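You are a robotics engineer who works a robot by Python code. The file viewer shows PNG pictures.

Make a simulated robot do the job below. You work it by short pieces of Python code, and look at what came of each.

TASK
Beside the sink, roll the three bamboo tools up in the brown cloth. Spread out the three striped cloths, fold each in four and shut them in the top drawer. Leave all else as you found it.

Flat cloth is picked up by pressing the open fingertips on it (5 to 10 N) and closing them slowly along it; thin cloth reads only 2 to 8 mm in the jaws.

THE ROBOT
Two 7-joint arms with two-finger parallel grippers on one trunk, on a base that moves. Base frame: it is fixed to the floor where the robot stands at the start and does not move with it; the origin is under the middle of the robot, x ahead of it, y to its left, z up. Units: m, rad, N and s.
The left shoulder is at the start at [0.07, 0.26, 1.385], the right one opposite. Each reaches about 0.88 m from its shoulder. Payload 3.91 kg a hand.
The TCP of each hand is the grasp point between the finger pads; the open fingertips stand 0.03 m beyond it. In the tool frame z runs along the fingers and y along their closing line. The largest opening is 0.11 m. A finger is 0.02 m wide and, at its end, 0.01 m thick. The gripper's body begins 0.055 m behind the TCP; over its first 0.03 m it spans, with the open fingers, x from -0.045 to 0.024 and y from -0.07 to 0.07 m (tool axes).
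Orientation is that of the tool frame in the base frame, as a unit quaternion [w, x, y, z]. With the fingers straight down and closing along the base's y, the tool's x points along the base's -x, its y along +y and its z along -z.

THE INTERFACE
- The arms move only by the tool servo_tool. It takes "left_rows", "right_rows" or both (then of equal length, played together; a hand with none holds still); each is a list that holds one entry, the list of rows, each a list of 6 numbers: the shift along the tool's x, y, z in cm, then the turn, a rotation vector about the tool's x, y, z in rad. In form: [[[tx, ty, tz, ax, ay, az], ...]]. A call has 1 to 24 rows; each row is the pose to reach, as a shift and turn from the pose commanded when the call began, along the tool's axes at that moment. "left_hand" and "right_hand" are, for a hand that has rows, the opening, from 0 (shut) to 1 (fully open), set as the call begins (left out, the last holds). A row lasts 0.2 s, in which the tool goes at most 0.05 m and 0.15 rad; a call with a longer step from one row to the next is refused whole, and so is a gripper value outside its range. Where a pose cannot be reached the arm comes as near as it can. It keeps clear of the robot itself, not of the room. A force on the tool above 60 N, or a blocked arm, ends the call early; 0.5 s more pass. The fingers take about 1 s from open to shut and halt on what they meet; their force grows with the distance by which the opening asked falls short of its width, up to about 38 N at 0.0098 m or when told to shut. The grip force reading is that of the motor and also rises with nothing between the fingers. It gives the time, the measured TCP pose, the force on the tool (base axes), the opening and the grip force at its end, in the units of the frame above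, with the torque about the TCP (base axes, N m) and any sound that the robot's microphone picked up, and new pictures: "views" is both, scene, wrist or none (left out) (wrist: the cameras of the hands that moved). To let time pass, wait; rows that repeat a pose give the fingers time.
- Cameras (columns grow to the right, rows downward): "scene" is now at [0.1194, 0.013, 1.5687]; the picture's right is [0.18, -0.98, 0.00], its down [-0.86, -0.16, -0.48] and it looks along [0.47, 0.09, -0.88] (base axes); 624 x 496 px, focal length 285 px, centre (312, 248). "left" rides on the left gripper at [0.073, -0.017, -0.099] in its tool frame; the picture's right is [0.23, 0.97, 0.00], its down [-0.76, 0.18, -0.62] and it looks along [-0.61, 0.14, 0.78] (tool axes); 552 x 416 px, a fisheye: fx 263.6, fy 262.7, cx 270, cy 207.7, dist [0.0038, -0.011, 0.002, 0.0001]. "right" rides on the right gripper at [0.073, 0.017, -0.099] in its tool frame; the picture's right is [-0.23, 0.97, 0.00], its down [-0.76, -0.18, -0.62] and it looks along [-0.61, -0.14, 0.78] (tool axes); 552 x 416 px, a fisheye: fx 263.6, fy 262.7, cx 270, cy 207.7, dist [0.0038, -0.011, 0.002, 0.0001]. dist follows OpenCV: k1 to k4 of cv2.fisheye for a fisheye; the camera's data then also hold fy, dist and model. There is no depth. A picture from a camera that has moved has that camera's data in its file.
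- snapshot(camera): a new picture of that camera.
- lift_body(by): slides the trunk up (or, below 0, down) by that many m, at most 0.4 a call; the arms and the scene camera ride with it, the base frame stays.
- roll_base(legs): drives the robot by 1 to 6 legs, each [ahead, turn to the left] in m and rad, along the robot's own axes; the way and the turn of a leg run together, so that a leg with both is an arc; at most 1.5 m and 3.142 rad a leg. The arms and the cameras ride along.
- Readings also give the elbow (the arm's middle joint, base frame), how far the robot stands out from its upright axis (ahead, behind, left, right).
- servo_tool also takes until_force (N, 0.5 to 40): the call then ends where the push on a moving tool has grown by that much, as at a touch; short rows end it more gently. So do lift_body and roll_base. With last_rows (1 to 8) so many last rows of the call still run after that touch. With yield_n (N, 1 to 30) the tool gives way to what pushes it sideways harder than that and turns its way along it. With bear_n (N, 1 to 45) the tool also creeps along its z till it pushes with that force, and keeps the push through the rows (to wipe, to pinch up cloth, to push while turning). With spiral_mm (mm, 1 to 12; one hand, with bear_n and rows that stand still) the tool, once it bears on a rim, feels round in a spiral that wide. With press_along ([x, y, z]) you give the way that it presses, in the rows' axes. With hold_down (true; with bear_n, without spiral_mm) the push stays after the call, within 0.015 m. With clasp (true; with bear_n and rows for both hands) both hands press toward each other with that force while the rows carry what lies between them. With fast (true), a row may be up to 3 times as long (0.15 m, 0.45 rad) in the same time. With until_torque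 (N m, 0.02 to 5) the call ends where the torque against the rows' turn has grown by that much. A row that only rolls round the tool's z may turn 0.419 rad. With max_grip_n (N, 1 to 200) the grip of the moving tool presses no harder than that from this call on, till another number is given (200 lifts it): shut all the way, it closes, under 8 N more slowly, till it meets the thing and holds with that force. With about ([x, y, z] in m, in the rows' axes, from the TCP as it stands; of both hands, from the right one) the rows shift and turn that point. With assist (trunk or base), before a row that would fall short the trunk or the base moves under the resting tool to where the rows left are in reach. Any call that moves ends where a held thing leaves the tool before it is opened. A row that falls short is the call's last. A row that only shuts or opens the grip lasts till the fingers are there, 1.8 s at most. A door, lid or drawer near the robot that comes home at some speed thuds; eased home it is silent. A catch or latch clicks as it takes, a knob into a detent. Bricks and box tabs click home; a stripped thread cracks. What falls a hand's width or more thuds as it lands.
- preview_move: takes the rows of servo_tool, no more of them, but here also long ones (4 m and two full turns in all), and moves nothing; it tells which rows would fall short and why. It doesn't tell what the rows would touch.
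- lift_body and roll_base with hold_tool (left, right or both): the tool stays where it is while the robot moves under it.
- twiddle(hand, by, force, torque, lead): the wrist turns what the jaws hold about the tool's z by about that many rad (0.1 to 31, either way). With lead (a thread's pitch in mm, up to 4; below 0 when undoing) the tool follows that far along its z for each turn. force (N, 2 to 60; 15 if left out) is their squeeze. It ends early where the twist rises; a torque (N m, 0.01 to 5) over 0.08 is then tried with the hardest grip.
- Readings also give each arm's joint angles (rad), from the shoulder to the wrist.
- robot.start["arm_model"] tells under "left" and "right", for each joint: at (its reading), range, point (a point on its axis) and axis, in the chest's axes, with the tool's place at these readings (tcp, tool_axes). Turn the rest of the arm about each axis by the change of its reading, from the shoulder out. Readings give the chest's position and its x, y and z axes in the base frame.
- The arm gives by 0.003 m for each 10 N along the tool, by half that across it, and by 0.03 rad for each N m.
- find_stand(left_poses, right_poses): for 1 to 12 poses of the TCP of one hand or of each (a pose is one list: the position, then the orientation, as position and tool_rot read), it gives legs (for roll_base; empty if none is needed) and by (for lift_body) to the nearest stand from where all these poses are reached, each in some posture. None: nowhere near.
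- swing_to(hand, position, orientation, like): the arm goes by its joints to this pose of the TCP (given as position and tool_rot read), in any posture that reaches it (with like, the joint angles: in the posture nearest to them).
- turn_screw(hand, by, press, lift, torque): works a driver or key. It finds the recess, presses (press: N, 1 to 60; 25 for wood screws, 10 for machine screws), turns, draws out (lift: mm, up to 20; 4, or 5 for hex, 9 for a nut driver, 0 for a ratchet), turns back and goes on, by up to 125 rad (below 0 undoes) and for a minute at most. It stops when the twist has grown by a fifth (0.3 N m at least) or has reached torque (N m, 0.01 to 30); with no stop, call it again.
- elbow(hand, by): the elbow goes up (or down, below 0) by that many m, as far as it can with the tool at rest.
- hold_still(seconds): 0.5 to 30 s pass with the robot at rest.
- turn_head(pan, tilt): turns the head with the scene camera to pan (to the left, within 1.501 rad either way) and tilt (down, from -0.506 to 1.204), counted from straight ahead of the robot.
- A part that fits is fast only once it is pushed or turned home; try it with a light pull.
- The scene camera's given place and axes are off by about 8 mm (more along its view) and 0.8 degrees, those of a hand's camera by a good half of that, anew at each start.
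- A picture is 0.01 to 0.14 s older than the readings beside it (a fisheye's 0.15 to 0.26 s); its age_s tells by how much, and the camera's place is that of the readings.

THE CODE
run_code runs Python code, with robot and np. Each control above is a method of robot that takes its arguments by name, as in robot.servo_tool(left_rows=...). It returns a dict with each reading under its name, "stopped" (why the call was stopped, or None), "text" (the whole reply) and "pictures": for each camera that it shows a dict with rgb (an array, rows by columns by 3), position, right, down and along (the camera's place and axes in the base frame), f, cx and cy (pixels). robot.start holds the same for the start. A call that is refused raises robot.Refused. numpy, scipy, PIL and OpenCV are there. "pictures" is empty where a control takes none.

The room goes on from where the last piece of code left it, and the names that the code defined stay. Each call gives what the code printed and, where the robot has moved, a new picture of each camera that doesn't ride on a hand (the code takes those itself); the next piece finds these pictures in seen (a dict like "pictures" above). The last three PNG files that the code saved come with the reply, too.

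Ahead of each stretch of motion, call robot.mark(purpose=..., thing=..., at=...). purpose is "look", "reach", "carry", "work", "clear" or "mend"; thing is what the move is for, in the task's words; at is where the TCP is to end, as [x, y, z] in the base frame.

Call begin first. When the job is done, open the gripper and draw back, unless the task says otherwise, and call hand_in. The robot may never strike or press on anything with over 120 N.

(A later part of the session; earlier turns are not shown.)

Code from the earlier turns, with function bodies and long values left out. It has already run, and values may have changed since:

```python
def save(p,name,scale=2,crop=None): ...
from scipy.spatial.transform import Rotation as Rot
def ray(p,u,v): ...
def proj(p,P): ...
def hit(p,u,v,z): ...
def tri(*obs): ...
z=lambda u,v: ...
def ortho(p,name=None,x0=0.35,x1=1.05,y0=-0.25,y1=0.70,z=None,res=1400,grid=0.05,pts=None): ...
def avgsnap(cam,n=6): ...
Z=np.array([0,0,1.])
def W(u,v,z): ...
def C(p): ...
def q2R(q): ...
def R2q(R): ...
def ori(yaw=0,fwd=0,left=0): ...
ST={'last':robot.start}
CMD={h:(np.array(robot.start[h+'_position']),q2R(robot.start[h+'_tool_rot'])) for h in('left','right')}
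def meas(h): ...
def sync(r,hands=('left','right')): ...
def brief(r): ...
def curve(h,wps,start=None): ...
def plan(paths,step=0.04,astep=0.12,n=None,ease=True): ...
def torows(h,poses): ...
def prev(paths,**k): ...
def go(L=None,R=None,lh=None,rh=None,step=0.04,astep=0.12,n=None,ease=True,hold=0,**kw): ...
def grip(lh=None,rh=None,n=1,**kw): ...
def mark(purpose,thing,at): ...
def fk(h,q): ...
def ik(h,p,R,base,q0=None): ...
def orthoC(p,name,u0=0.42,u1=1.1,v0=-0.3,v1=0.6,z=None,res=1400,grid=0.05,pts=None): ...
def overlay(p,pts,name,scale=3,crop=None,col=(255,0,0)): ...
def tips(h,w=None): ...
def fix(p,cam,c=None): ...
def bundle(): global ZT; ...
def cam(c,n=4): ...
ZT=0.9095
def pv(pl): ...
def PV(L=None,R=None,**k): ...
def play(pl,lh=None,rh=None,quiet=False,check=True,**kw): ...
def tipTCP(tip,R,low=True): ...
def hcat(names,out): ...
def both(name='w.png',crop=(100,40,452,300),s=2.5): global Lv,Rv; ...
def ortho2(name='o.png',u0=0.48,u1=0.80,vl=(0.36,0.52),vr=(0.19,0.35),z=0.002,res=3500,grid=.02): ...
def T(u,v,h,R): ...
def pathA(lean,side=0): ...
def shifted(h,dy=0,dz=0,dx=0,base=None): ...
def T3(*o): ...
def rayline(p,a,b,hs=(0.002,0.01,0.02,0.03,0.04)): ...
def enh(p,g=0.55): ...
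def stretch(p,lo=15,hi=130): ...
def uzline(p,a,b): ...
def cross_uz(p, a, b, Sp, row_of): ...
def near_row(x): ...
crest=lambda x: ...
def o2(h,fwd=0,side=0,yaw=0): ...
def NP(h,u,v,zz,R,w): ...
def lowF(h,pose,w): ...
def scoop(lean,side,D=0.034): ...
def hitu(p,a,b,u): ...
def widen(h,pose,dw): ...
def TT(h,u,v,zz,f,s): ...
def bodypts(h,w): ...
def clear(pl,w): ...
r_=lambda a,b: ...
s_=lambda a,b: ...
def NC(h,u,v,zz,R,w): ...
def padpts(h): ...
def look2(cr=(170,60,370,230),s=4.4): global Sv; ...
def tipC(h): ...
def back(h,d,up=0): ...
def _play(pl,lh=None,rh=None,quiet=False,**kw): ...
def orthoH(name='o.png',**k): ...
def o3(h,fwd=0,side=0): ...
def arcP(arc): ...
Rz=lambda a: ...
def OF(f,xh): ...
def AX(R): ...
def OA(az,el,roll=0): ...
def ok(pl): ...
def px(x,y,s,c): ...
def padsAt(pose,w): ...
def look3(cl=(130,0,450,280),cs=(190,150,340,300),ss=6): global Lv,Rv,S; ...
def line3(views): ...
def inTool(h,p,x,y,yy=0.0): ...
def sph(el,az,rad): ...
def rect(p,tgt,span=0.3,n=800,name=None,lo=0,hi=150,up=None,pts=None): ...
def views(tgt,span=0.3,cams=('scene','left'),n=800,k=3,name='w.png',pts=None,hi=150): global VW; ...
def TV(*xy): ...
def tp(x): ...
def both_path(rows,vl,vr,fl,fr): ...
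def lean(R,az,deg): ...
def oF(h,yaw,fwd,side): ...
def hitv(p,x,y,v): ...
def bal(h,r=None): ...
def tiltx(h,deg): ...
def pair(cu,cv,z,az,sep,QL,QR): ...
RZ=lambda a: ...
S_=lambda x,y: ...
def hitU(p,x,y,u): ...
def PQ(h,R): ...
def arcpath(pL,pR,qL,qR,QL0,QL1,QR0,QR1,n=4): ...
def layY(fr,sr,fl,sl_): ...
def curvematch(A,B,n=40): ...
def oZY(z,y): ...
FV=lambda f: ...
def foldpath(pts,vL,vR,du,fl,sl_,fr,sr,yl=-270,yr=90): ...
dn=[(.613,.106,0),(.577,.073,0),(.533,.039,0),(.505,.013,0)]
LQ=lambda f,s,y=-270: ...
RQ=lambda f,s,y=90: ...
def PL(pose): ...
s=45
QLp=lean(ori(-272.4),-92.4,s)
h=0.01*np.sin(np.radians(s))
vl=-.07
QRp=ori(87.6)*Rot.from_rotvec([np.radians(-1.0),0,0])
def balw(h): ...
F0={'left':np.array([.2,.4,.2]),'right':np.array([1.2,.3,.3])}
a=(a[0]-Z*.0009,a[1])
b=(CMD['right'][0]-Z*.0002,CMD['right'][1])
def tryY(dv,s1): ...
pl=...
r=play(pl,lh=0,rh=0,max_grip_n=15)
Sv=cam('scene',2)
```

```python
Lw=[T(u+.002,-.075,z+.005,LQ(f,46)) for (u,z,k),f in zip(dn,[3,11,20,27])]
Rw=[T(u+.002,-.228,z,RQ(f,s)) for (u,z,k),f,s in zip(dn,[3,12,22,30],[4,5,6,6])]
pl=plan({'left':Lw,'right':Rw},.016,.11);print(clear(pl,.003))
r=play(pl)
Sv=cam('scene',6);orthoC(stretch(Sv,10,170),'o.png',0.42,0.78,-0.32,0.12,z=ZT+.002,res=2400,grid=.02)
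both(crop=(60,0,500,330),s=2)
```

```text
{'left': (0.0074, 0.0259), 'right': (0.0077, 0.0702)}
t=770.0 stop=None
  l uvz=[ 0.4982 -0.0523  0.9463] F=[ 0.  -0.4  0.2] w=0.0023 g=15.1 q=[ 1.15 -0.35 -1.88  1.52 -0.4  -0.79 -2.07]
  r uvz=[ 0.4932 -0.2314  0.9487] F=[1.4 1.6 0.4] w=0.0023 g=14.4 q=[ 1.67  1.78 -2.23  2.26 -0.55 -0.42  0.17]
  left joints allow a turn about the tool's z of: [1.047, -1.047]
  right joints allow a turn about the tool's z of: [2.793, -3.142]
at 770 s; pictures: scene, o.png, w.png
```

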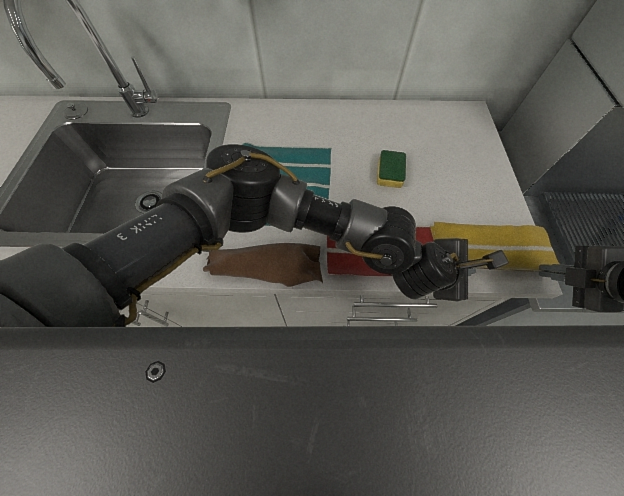

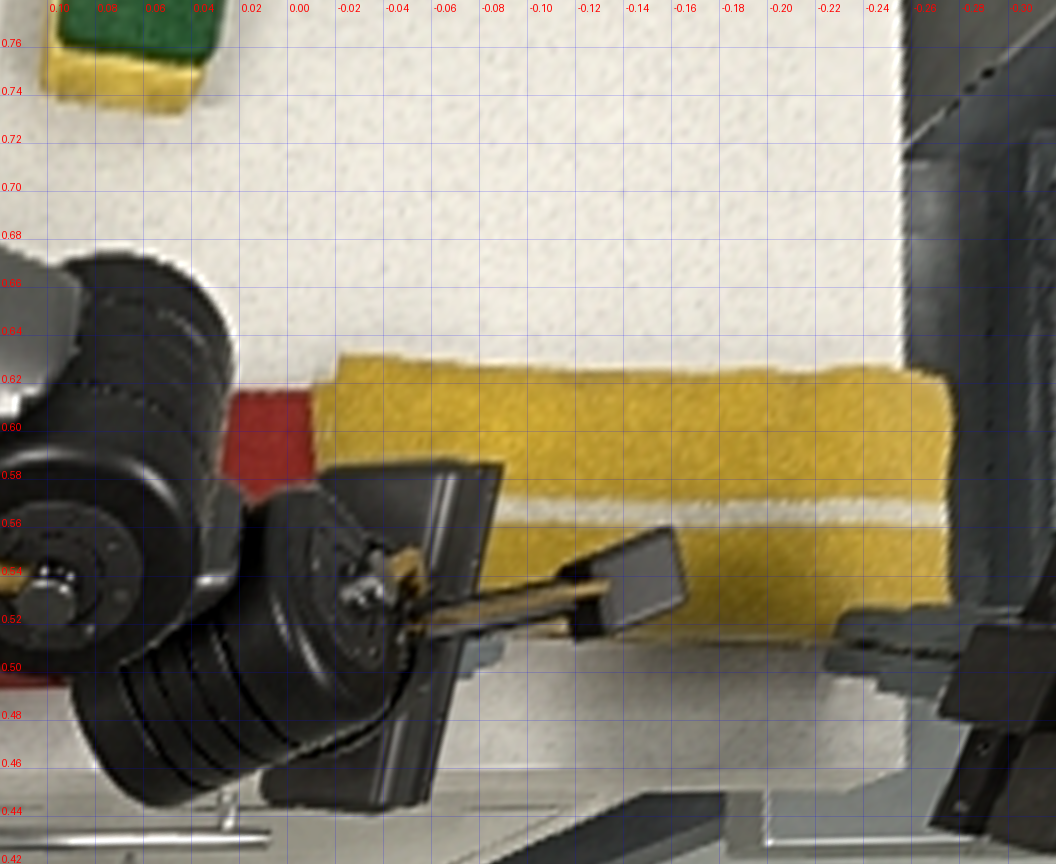

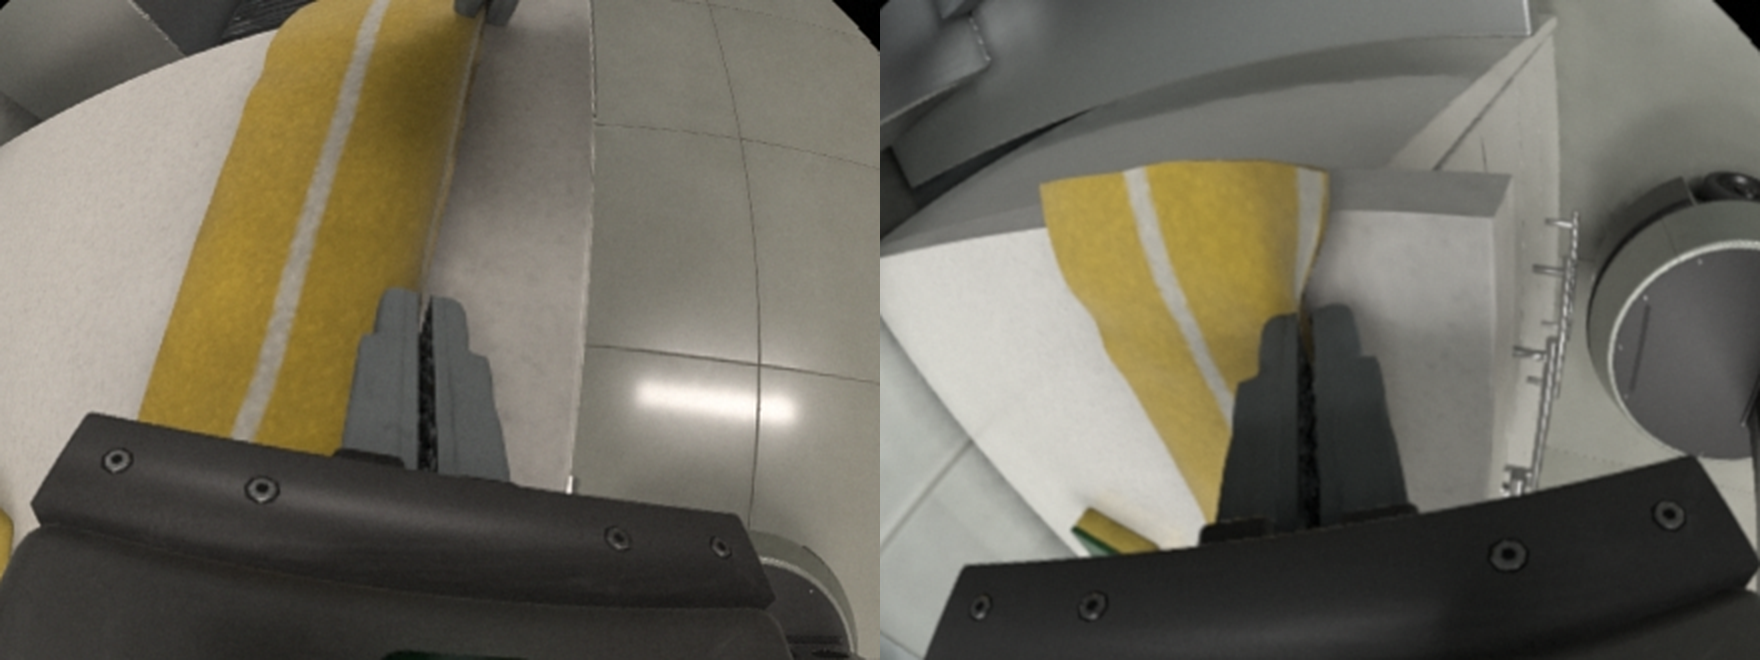

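```python
Lw=[T(.503,-.075,.024,LQ(26,46)),T(.488,-.075,.028,LQ(23,46)),T(.474,-.072,.05,LQ(19,45))]
Rw=[T(.503,-.228,.019,RQ(28,7)),T(.488,-.228,.022,RQ(23,8)),T(.474,-.228,.043,RQ(17,10))]
pl=plan({'left':Lw,'right':Rw},.008,.1);print(len(pl['left']),clear(pl,.022),pv(pl)['text'][:200])
mark('clear','yellow striped cloth',Rw[-1][0])
r=play(pl,lh=.022,rh=.022)
QLp=ori(-272);QRp=lean(ori(88),88,6)*Rot.from_rotvec([np.radians(-1.0),0,0])
L2=[T(.52,0.0,.11,LQ(10,36)),T(.66,.28,.12,LQ(3,15)),T(.745,.45,.07,QLp)]
R2=[T(.52,-.19,.11,RQ(10,10)),T(.65,.06,.12,RQ(3,8)),T(.738,.265,.07,QRp)]
p2=plan({'left':L2,'right':R2},.042,.12);print(len(p2['left']),clear(p2,.056),pv(p2)['text'][:300])
mark('reach','teal striped cloth',T(.738,.265,0,QRp)[0])
r=play(p2,lh=.056,rh=.056)
Sv=cam('scene',8);orthoC(stretch(Sv,10,170),'o.png',0.42,0.78,-0.32,0.30,z=ZT+.002,res=2200,grid=.02)
Lv=cam('left',6);Rv=cam('right',6)
orthoC(stretch(Lv,10,170),'l_.png',0.58,0.91,0.26,0.55,z=ZT+.002,res=2600,grid=.02);orthoC(stretch(Rv,10,170),'r_.png',0.58,0.91,0.18,0.47,z=ZT+.002,res=2600,grid=.02);hcat(['l_.png','r_.png'],'w.png')
save(stretch(Lv,10,170),'l.png',2.2)
```

```text
8 {'left': (0.0066, 0.0296), 'right': (0.0065, 0.0744)} every row is in reach
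t=772.1 stop=None
  l uvz=[ 0.4667 -0.0507  0.9799] F=[-0.1  0.6  0.3] w=0.0220 g=0.0 q=[ 1.14 -0.36 -1.71  1.6  -0.69 -0.79 -1.85]
  r uvz=[ 0.4659 -0.2336  0.9811] F=[1.1 0.3 0.3] w=0.0224 g=0.2 q=[ 1.66  1.78 -1.96  2.28 -1.   -0.18  0.4 ]
  left joints allow a turn about the tool's z of: [1.222, -0.698]
  right joints allow a turn about the tool's z of: [2.443, -3.316]
17 {'left': (0.0487, 0.0859), 'right': (0.0499, 0.1302)} every row is in reach
t=776.0 stop=None
  l uvz=[0.7441 0.4503 1.0075] F=[0.4 0.1 0.5] w=0.0562 g=0.1 q=[ 1.73  0.29 -2.03  1.36 -1.2   0.24 -2.12]
  r uvz=[0.7371 0.2623 1.01  ] F=[0.7 0.5 0.6] w=0.0562 g=0.1 q=[ 1.67 -0.04 -1.91  1.14 -1.2   0.28  1.27]
  left joints allow a turn about the tool's z of: [1.047, -5.236]
  right joints allow a turn about the tool's z of: [1.745, -4.712]
at 776 s; pictures: scene, o.png, w.png, l.png
```

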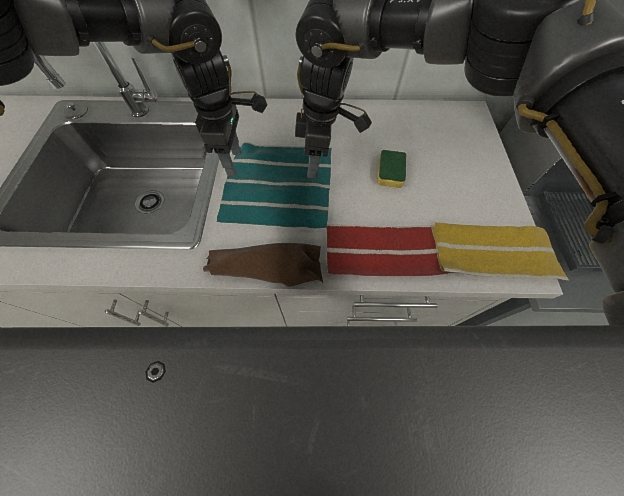

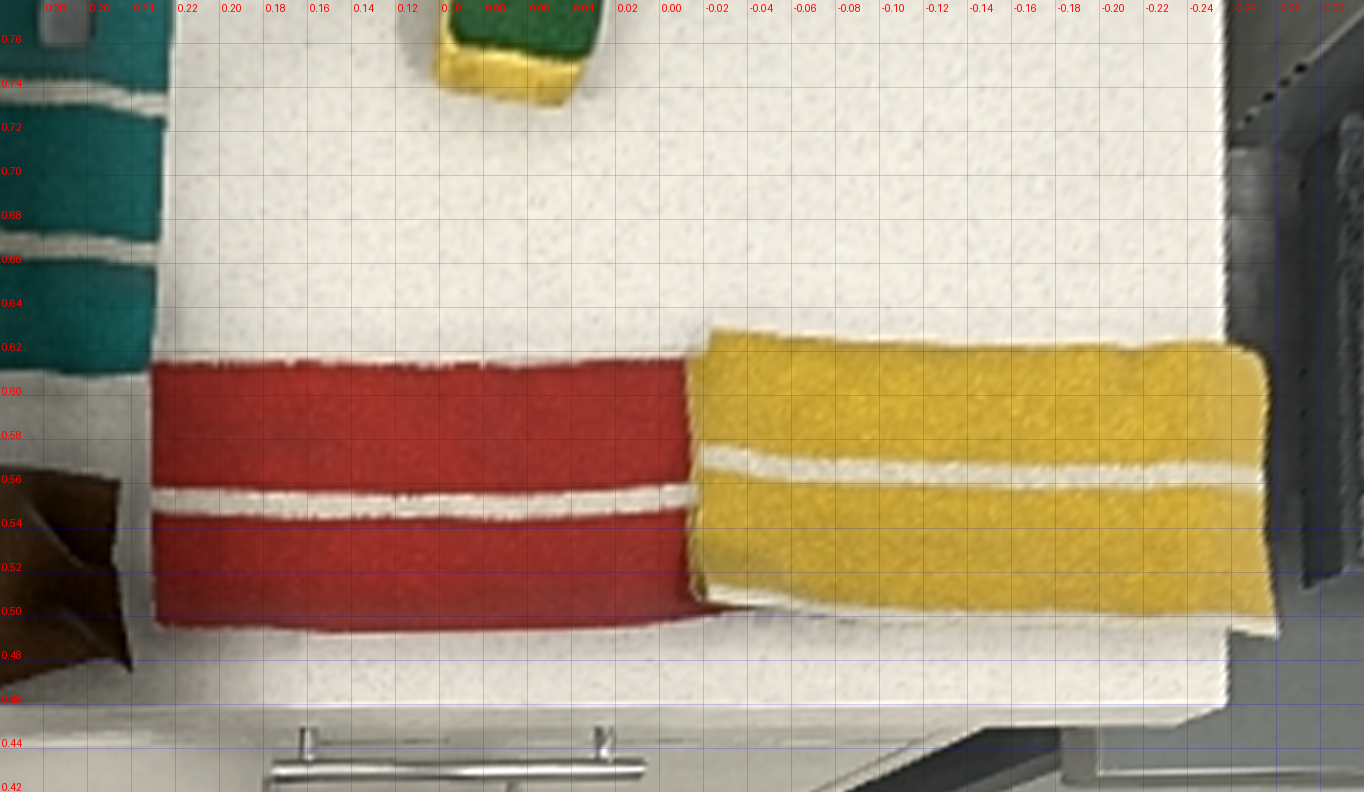

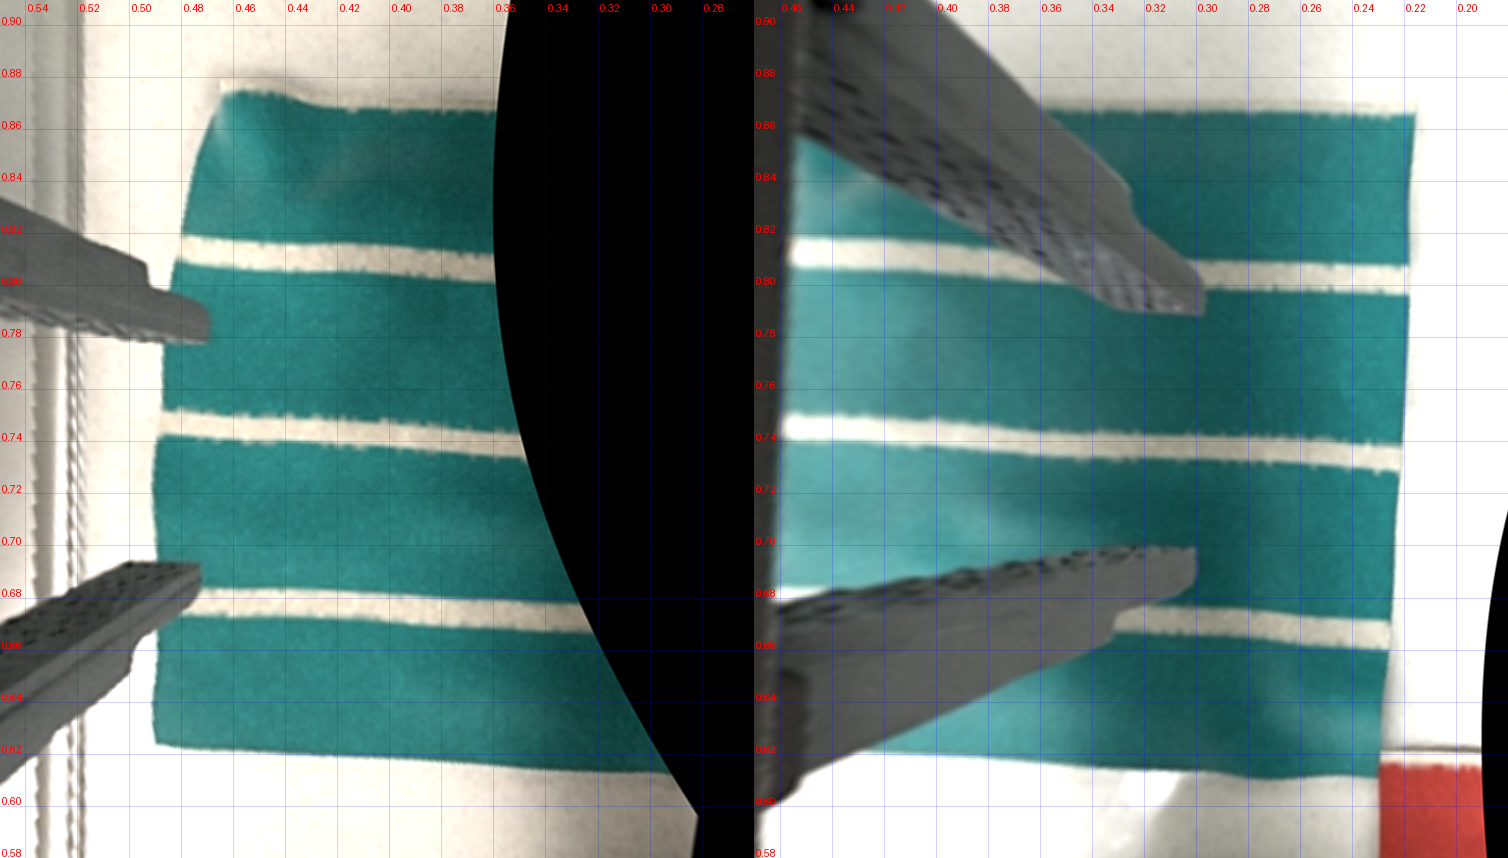

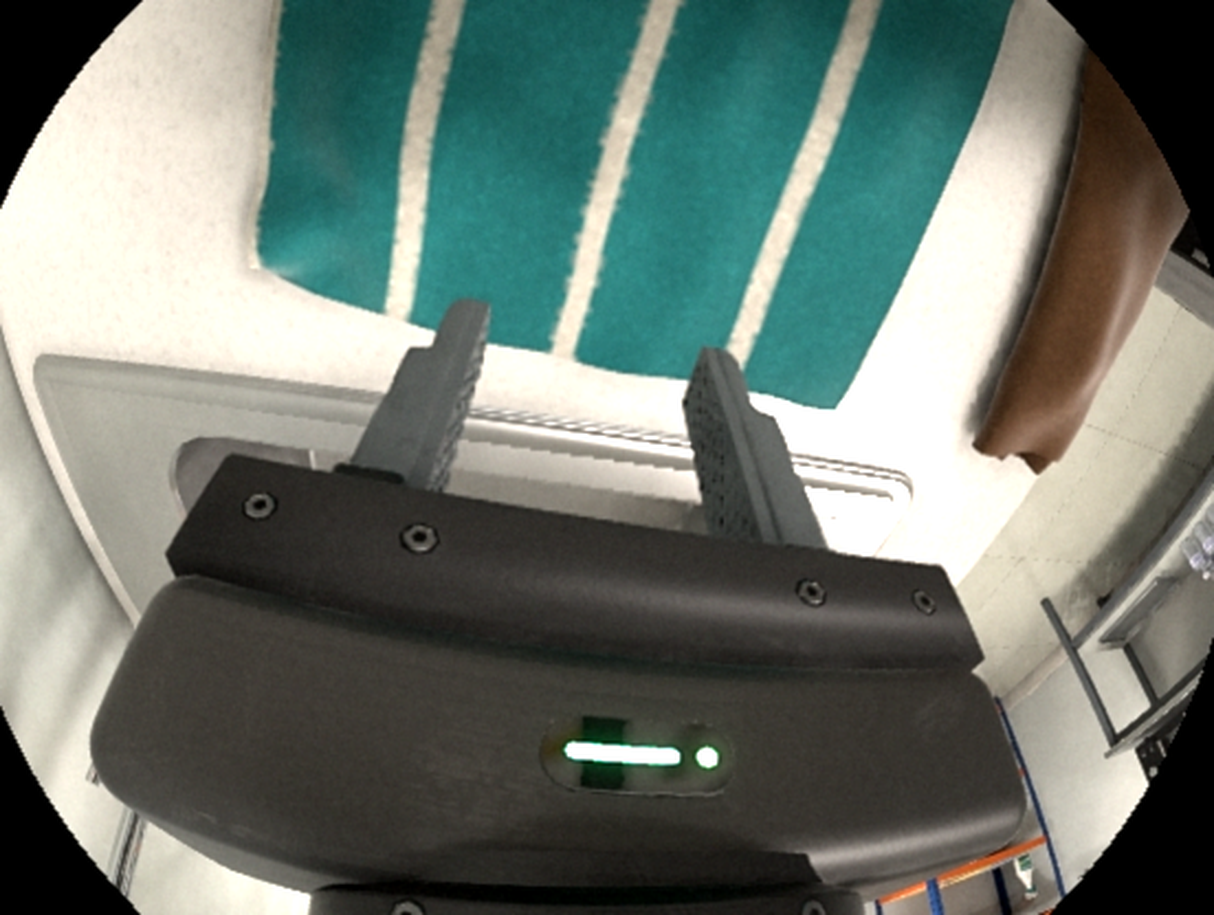

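```python
QLp=ori(-272.3);QRp=lean(ori(87.7),87.7,3)*Rot.from_rotvec([np.radians(-1.05),0,0])
pL=(.746,.448);pR=(.7385,.267)
r=go(L=[T(*pL,.014,QLp),T(*pL,-.0003,QLp)],R=[T(*pR,.014,QRp),T(*pR,0.0001,QRp)],step=.013,ease=True,hold=2)
print(bal('left'),bal('right'))
print(C(meas('left')[1].apply([0,1,0])).round(4),C(meas('right')[1].apply([0,1,0])).round(4))
```

```text
t=777.9 stop=None
  l uvz=[0.7459 0.448  0.9423] F=[0.5 1.1 6.2] w=0.0562 g=0.0 q=[ 1.61  0.26 -2.07  1.28 -1.11  0.18 -2.15]
  r uvz=[0.7387 0.266  0.942 ] F=[ 0.9 -0.1  7.8] w=0.0562 g=0.0 q=[ 1.56 -0.13 -2.03  0.99 -1.13  0.26  1.23]
  left joints allow a turn about the tool's z of: [1.047, -5.236]
  right joints allow a turn about the tool's z of: [1.92, -4.538]
(6.2, -0.08) (7.8, -0.27)
[-0.9994  0.0354  0.0016] [-0.9994  0.0337  0.0101]
at 778 s; pictures: scene
```

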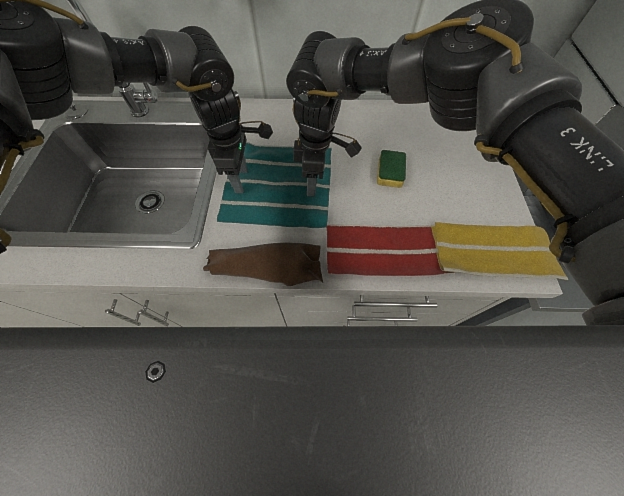

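```python
mark('work','fold the teal striped cloth',T(.635,.28,.013,QRp)[0])
a=CMD['left'];b=CMD['right'];b=(b[0]+Z*.0002,b[1])
r=play({'left':[a]*17,'right':[b]*17},lh=0,rh=0,max_grip_n=7.5,check=False)
both(crop=(60,0,500,330),s=2,name='w0.png')
if 0.001<r['left_grip_width']<.004 and 0.001<r['right_grip_width']<.004:
    Lw=[T(.747,.449,.03,LQ(0,0)),T(.750,.454,.09,LQ(0,1)),T(.753,.459,.138,LQ(0,2))]
    Rw=[T(.742,.268,.03,RQ(0,3)),T(.749,.273,.09,RQ(0,4)),T(.753,.278,.138,RQ(0,5))]
    pl=plan({'left':Lw,'right':Rw},.018,.11)
    r=play(pl,lh=0,rh=0,max_grip_n=15)
    Sv=cam('scene',2);save(Sv,'s.png',3.5,(150,60,430,300))
    both(crop=(0,0,552,416),s=1.6)
```

```text
t=785.3 stop=None
  l uvz=[0.7456 0.4474 0.9423] F=[0.4 0.8 6.6] w=0.0137 g=4.9 q=[ 1.61  0.26 -2.07  1.28 -1.12  0.18 -2.15]
  r uvz=[0.739  0.2657 0.9418] F=[1.3 0.3 4.9] w=0.0027 g=6.5 q=[ 1.56 -0.13 -2.02  0.98 -1.14  0.27  1.24]
  left joints allow a turn about the tool's z of: [1.047, -5.236]
  right joints allow a turn about the tool's z of: [1.92, -4.538]
at 785 s; pictures: scene, w0.png
```

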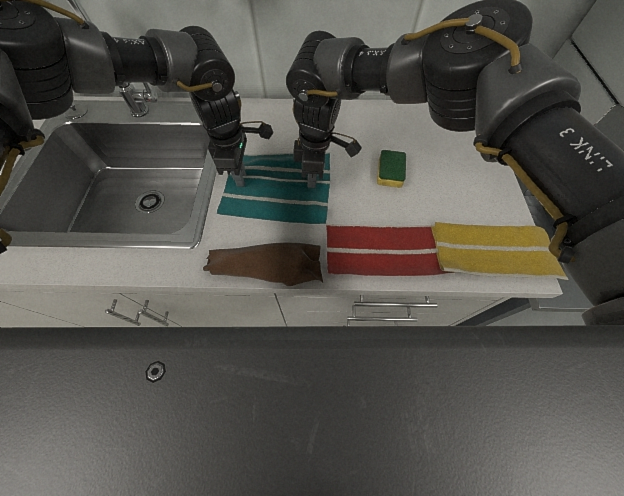

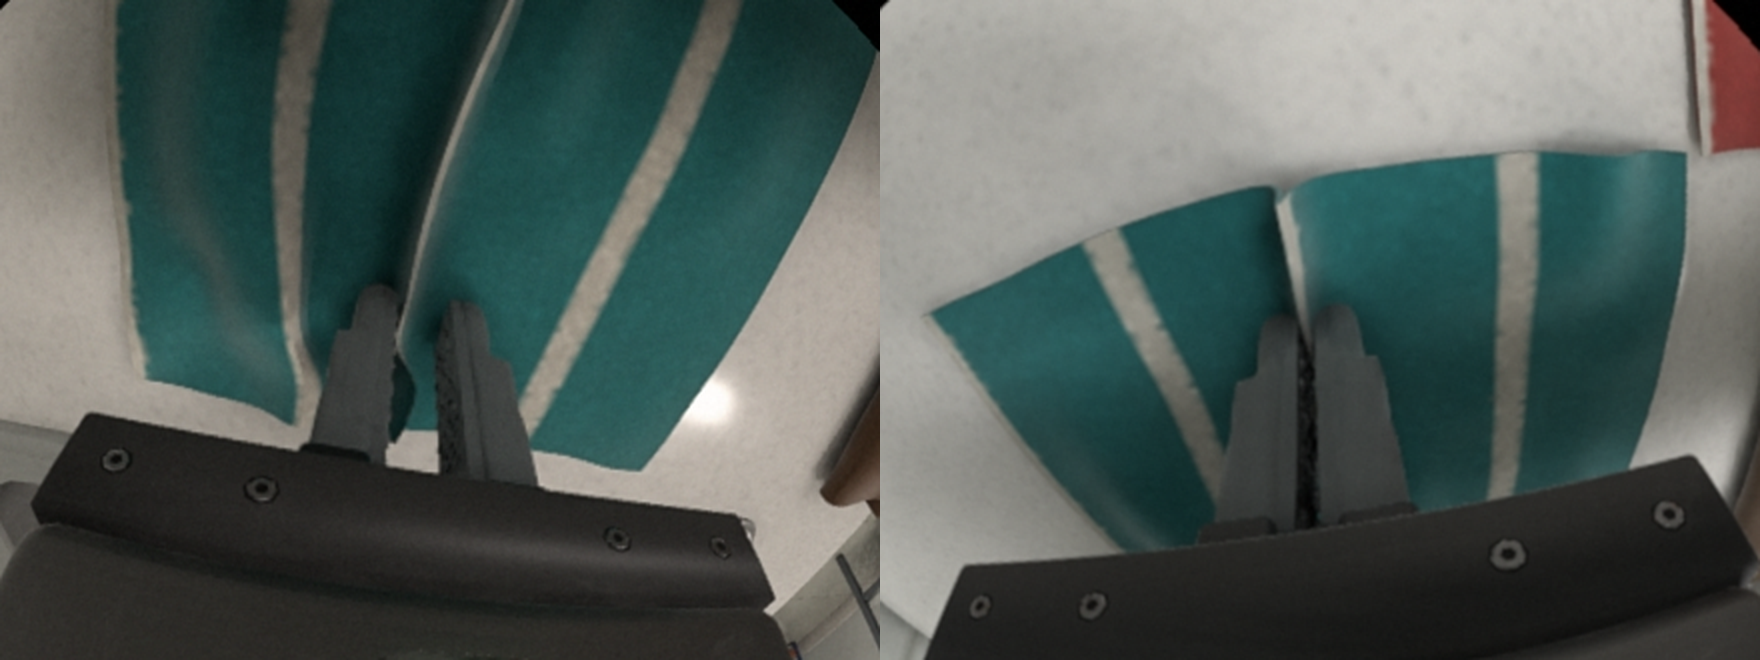

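```python
a=CMD['left'];a=(a[0]+Z*.0005,a[1])
r=play({'left':[a]*4,'right':[CMD['right']]*4},lh=0,rh=0,max_grip_n=20,check=False)
both(crop=(60,0,500,330),s=2,name='w0.png')
if 0.001<r['left_grip_width']<.004 and 0.001<r['right_grip_width']<.004:
    Lw=[T(.747,.449,.03,LQ(0,0)),T(.750,.454,.09,LQ(0,1)),T(.753,.459,.138,LQ(0,2))]
    Rw=[T(.742,.268,.03,RQ(0,3)),T(.749,.273,.09,RQ(0,4)),T(.753,.278,.138,RQ(0,5))]
    pl=plan({'left':Lw,'right':Rw},.018,.11)
    r=play(pl)
    Sv=cam('scene',2);save(Sv,'s.png',3.5,(150,60,430,300))
    both(crop=(0,0,552,416),s=1.6)
```

```text
t=786.2 stop=None
  l uvz=[0.7456 0.4476 0.9424] F=[ 0.7 -0.2  5. ] w=0.0106 g=18.0 q=[ 1.62  0.26 -2.07  1.28 -1.11  0.18 -2.15]
  r uvz=[0.739  0.2657 0.9418] F=[1.3 0.3 5.3] w=0.0023 g=19.1 q=[ 1.56 -0.13 -2.03  0.98 -1.14  0.27  1.23]
  left joints allow a turn about the tool's z of: [1.047, -5.236]
  right joints allow a turn about the tool's z of: [1.92, -4.538]
at 786 s; pictures: scene, w0.png
```

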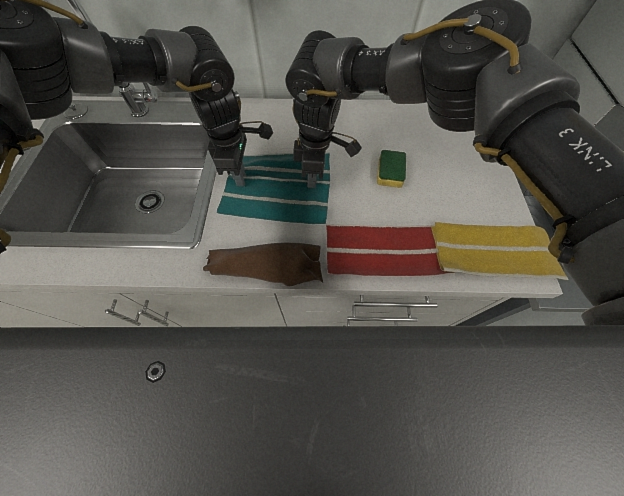

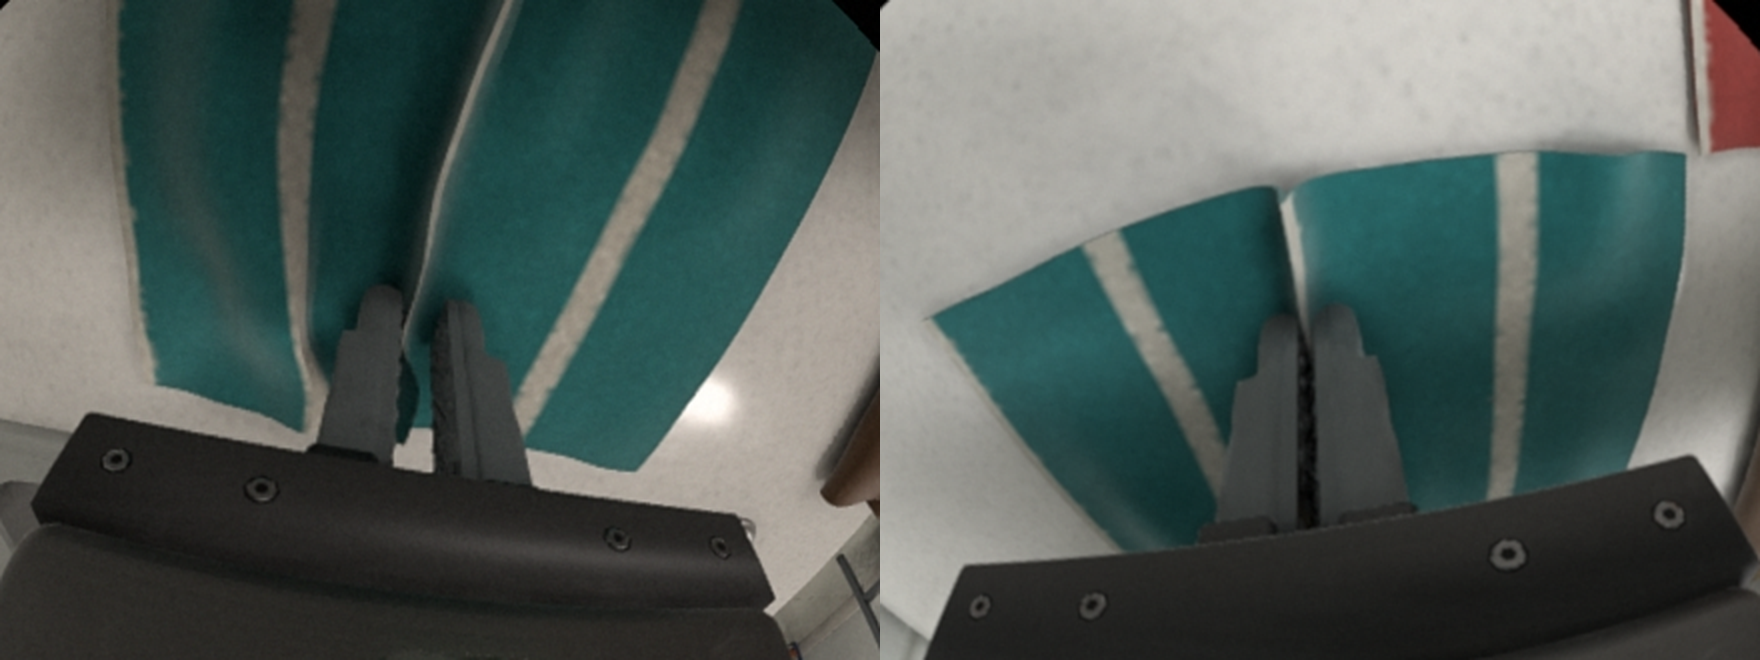

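```python
a=CMD['left']
r=play({'left':[(a[0]+Z*d,a[1]) for d in (.001,.002,.003,.003)]},check=False)
both(crop=(60,0,500,330),s=2,name='w0.png')
```

```text
t=787.8 stop=None
  l uvz=[0.7455 0.4473 0.9439] F=[ 0.4 -1.9  2. ] w=0.0027 g=17.1 q=[ 1.62  0.26 -2.06  1.28 -1.12  0.19 -2.16]
  r uvz=[0.739  0.2662 0.9418] F=[1.1 1.3 5.9] w=0.0023 g=18.5 q=[ 1.56 -0.13 -2.02  0.98 -1.14  0.27  1.23]
  left joints allow a turn about the tool's z of: [1.047, -5.236]
at 788 s; pictures: scene, w0.png
```

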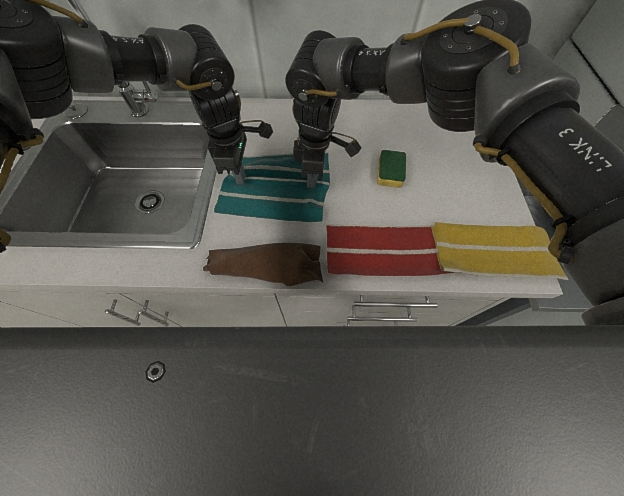

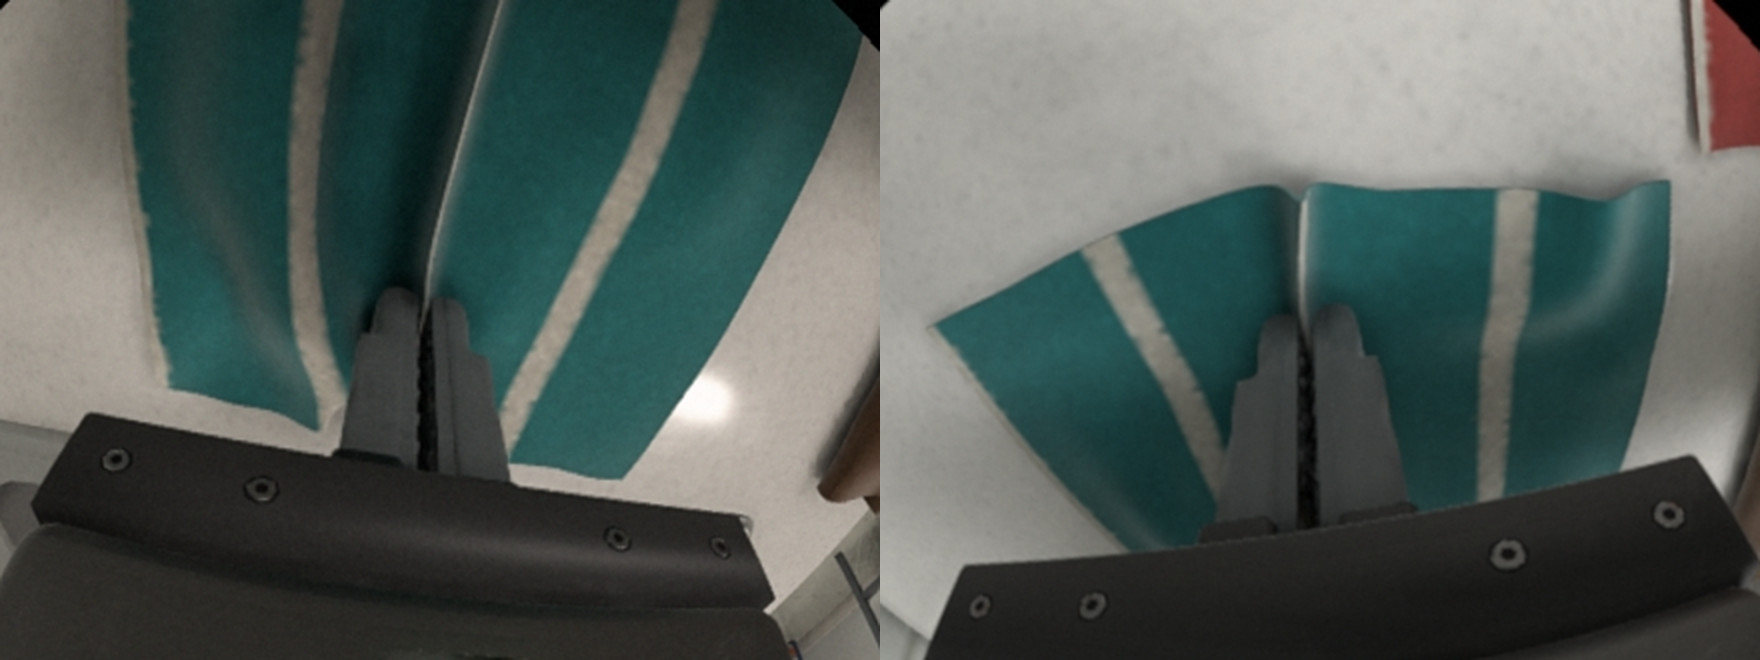

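```python
Lw=[T(.747,.448,.03,LQ(0,0)),T(.750,.453,.09,LQ(0,1)),T(.753,.458,.138,LQ(0,2))]
Rw=[T(.742,.269,.03,RQ(0,3)),T(.749,.274,.09,RQ(0,4)),T(.753,.279,.138,RQ(0,5))]
pl=plan({'left':Lw,'right':Rw},.018,.11)
r=play(pl)
Sv=cam('scene',2);save(Sv,'s.png',3.5,(150,60,430,300))
both(crop=(0,0,552,416),s=1.6)
```

```text
t=790.1 stop=None
  l uvz=[0.7534 0.459  1.0777] F=[1.  0.4 0.3] w=0.0027 g=17.8 q=[ 1.87  0.31 -2.05  1.36 -1.22  0.39 -2.11]
  r uvz=[0.7533 0.2766 1.0767] F=[1.2 0.5 0.3] w=0.0023 g=18.5 q=[ 1.8  -0.12 -1.97  1.03 -1.24  0.45  1.22]
  left joints allow a turn about the tool's z of: [1.047, -5.236]
  right joints allow a turn about the tool's z of: [1.92, -4.712]
at 792 s; pictures: scene, s.png, w.png
```

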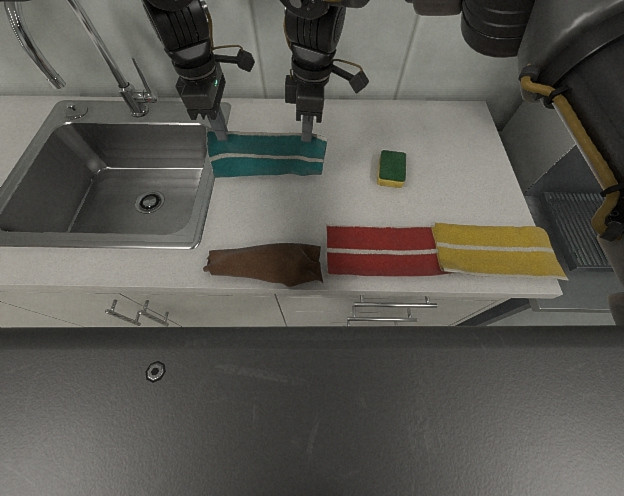

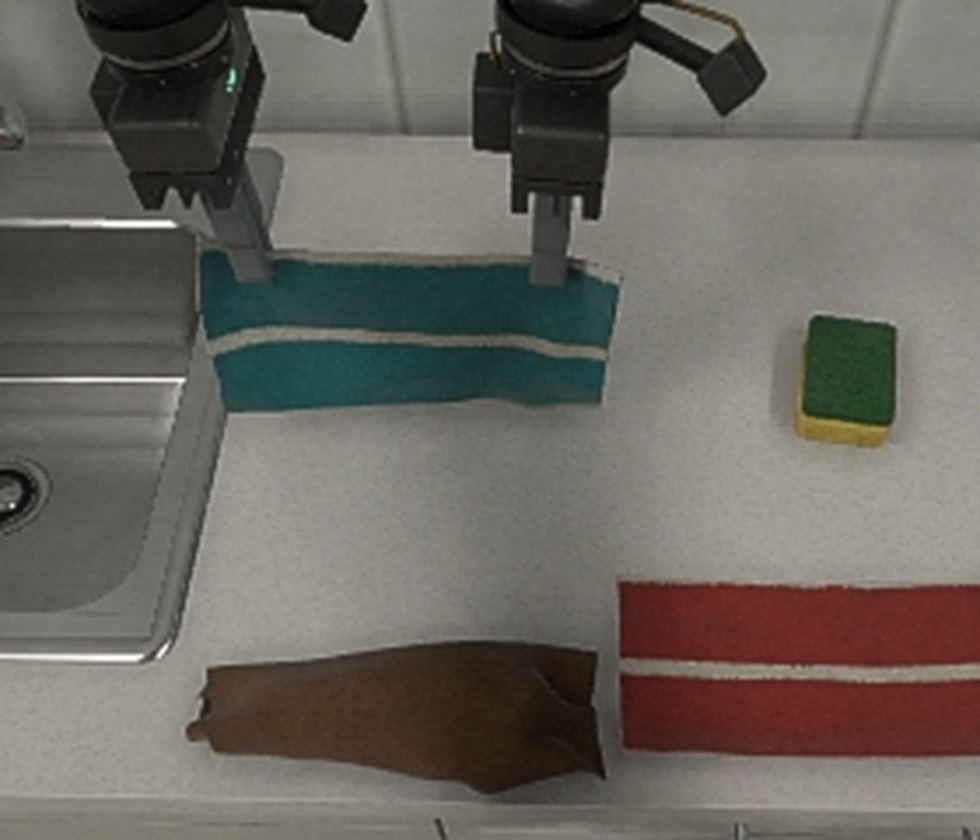

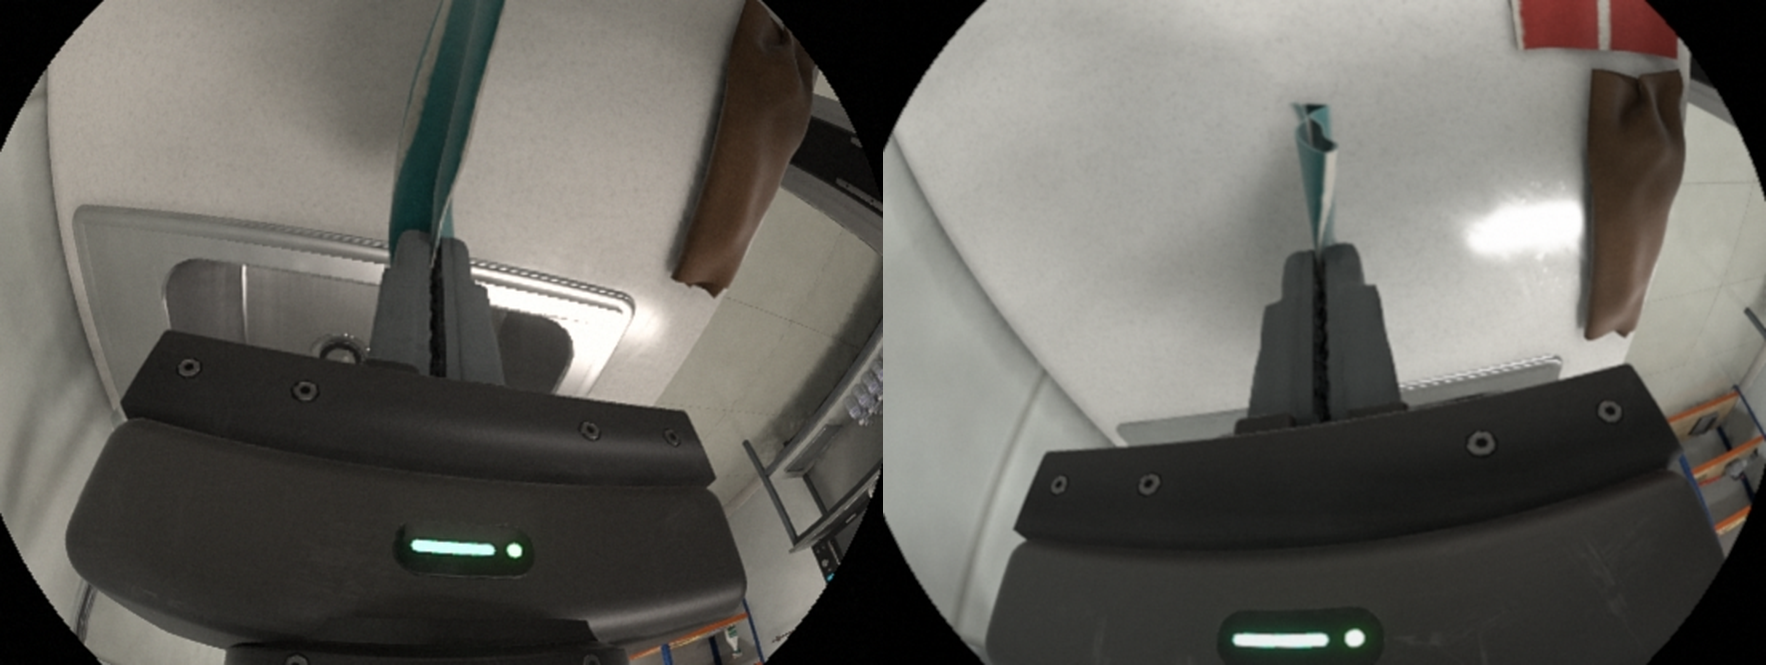

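```python
Lw=[T(u+.131,.458,z,LQ(f,s)) for (u,z,k),f,s in zip(dn,[3,10,18,25],[3,4,5,6])]
Rw=[T(u+.131,.279,z,RQ(f,s)) for (u,z,k),f,s in zip(dn,[3,10,18,25],[5,6,7,8])]
pl=plan({'left':Lw,'right':Rw},.016,.11);print(clear(pl,.003))
r=play(pl)
both(crop=(60,0,500,330),s=2)
Lw=[T(.632,.458,.018,LQ(23,6)),T(.617,.458,.021,LQ(19,6)),T(.604,.458,.045,LQ(15,6)),T(.60,.455,.09,LQ(12,6))]
Rw=[T(.632,.279,.019,RQ(23,8)),T(.617,.279,.022,RQ(19,8)),T(.604,.279,.045,RQ(15,8)),T(.60,.27,.09,RQ(12,8))]
p1=plan({'left':Lw[:3],'right':Rw[:3]},.008,.1);print(len(p1['left']),clear(p1,.022),pv(p1)['text'][:200])
```

```text
{'left': (0.0085, 0.0558), 'right': (0.0082, 0.0567)}
t=795.3 stop=None
  l uvz=[0.6234 0.4615 0.9508] F=[0.6 0.3 0.7] w=0.0027 g=18.0 q=[ 1.62  0.57 -2.1   2.17 -0.96 -0.66 -1.73]
  r uvz=[0.6235 0.2743 0.9488] F=[1.  0.9 0.4] w=0.0023 g=18.9 q=[ 1.6  -0.04 -2.02  1.88 -1.15 -0.56  1.88]
  left joints allow a turn about the tool's z of: [1.222, -4.712]
  right joints allow a turn about the tool's z of: [1.222, -5.061]
7 {'left': (0.0085, 0.0613), 'right': (0.0085, 0.0625)} every row is in reach
at 795 s; pictures: scene, w.png
```

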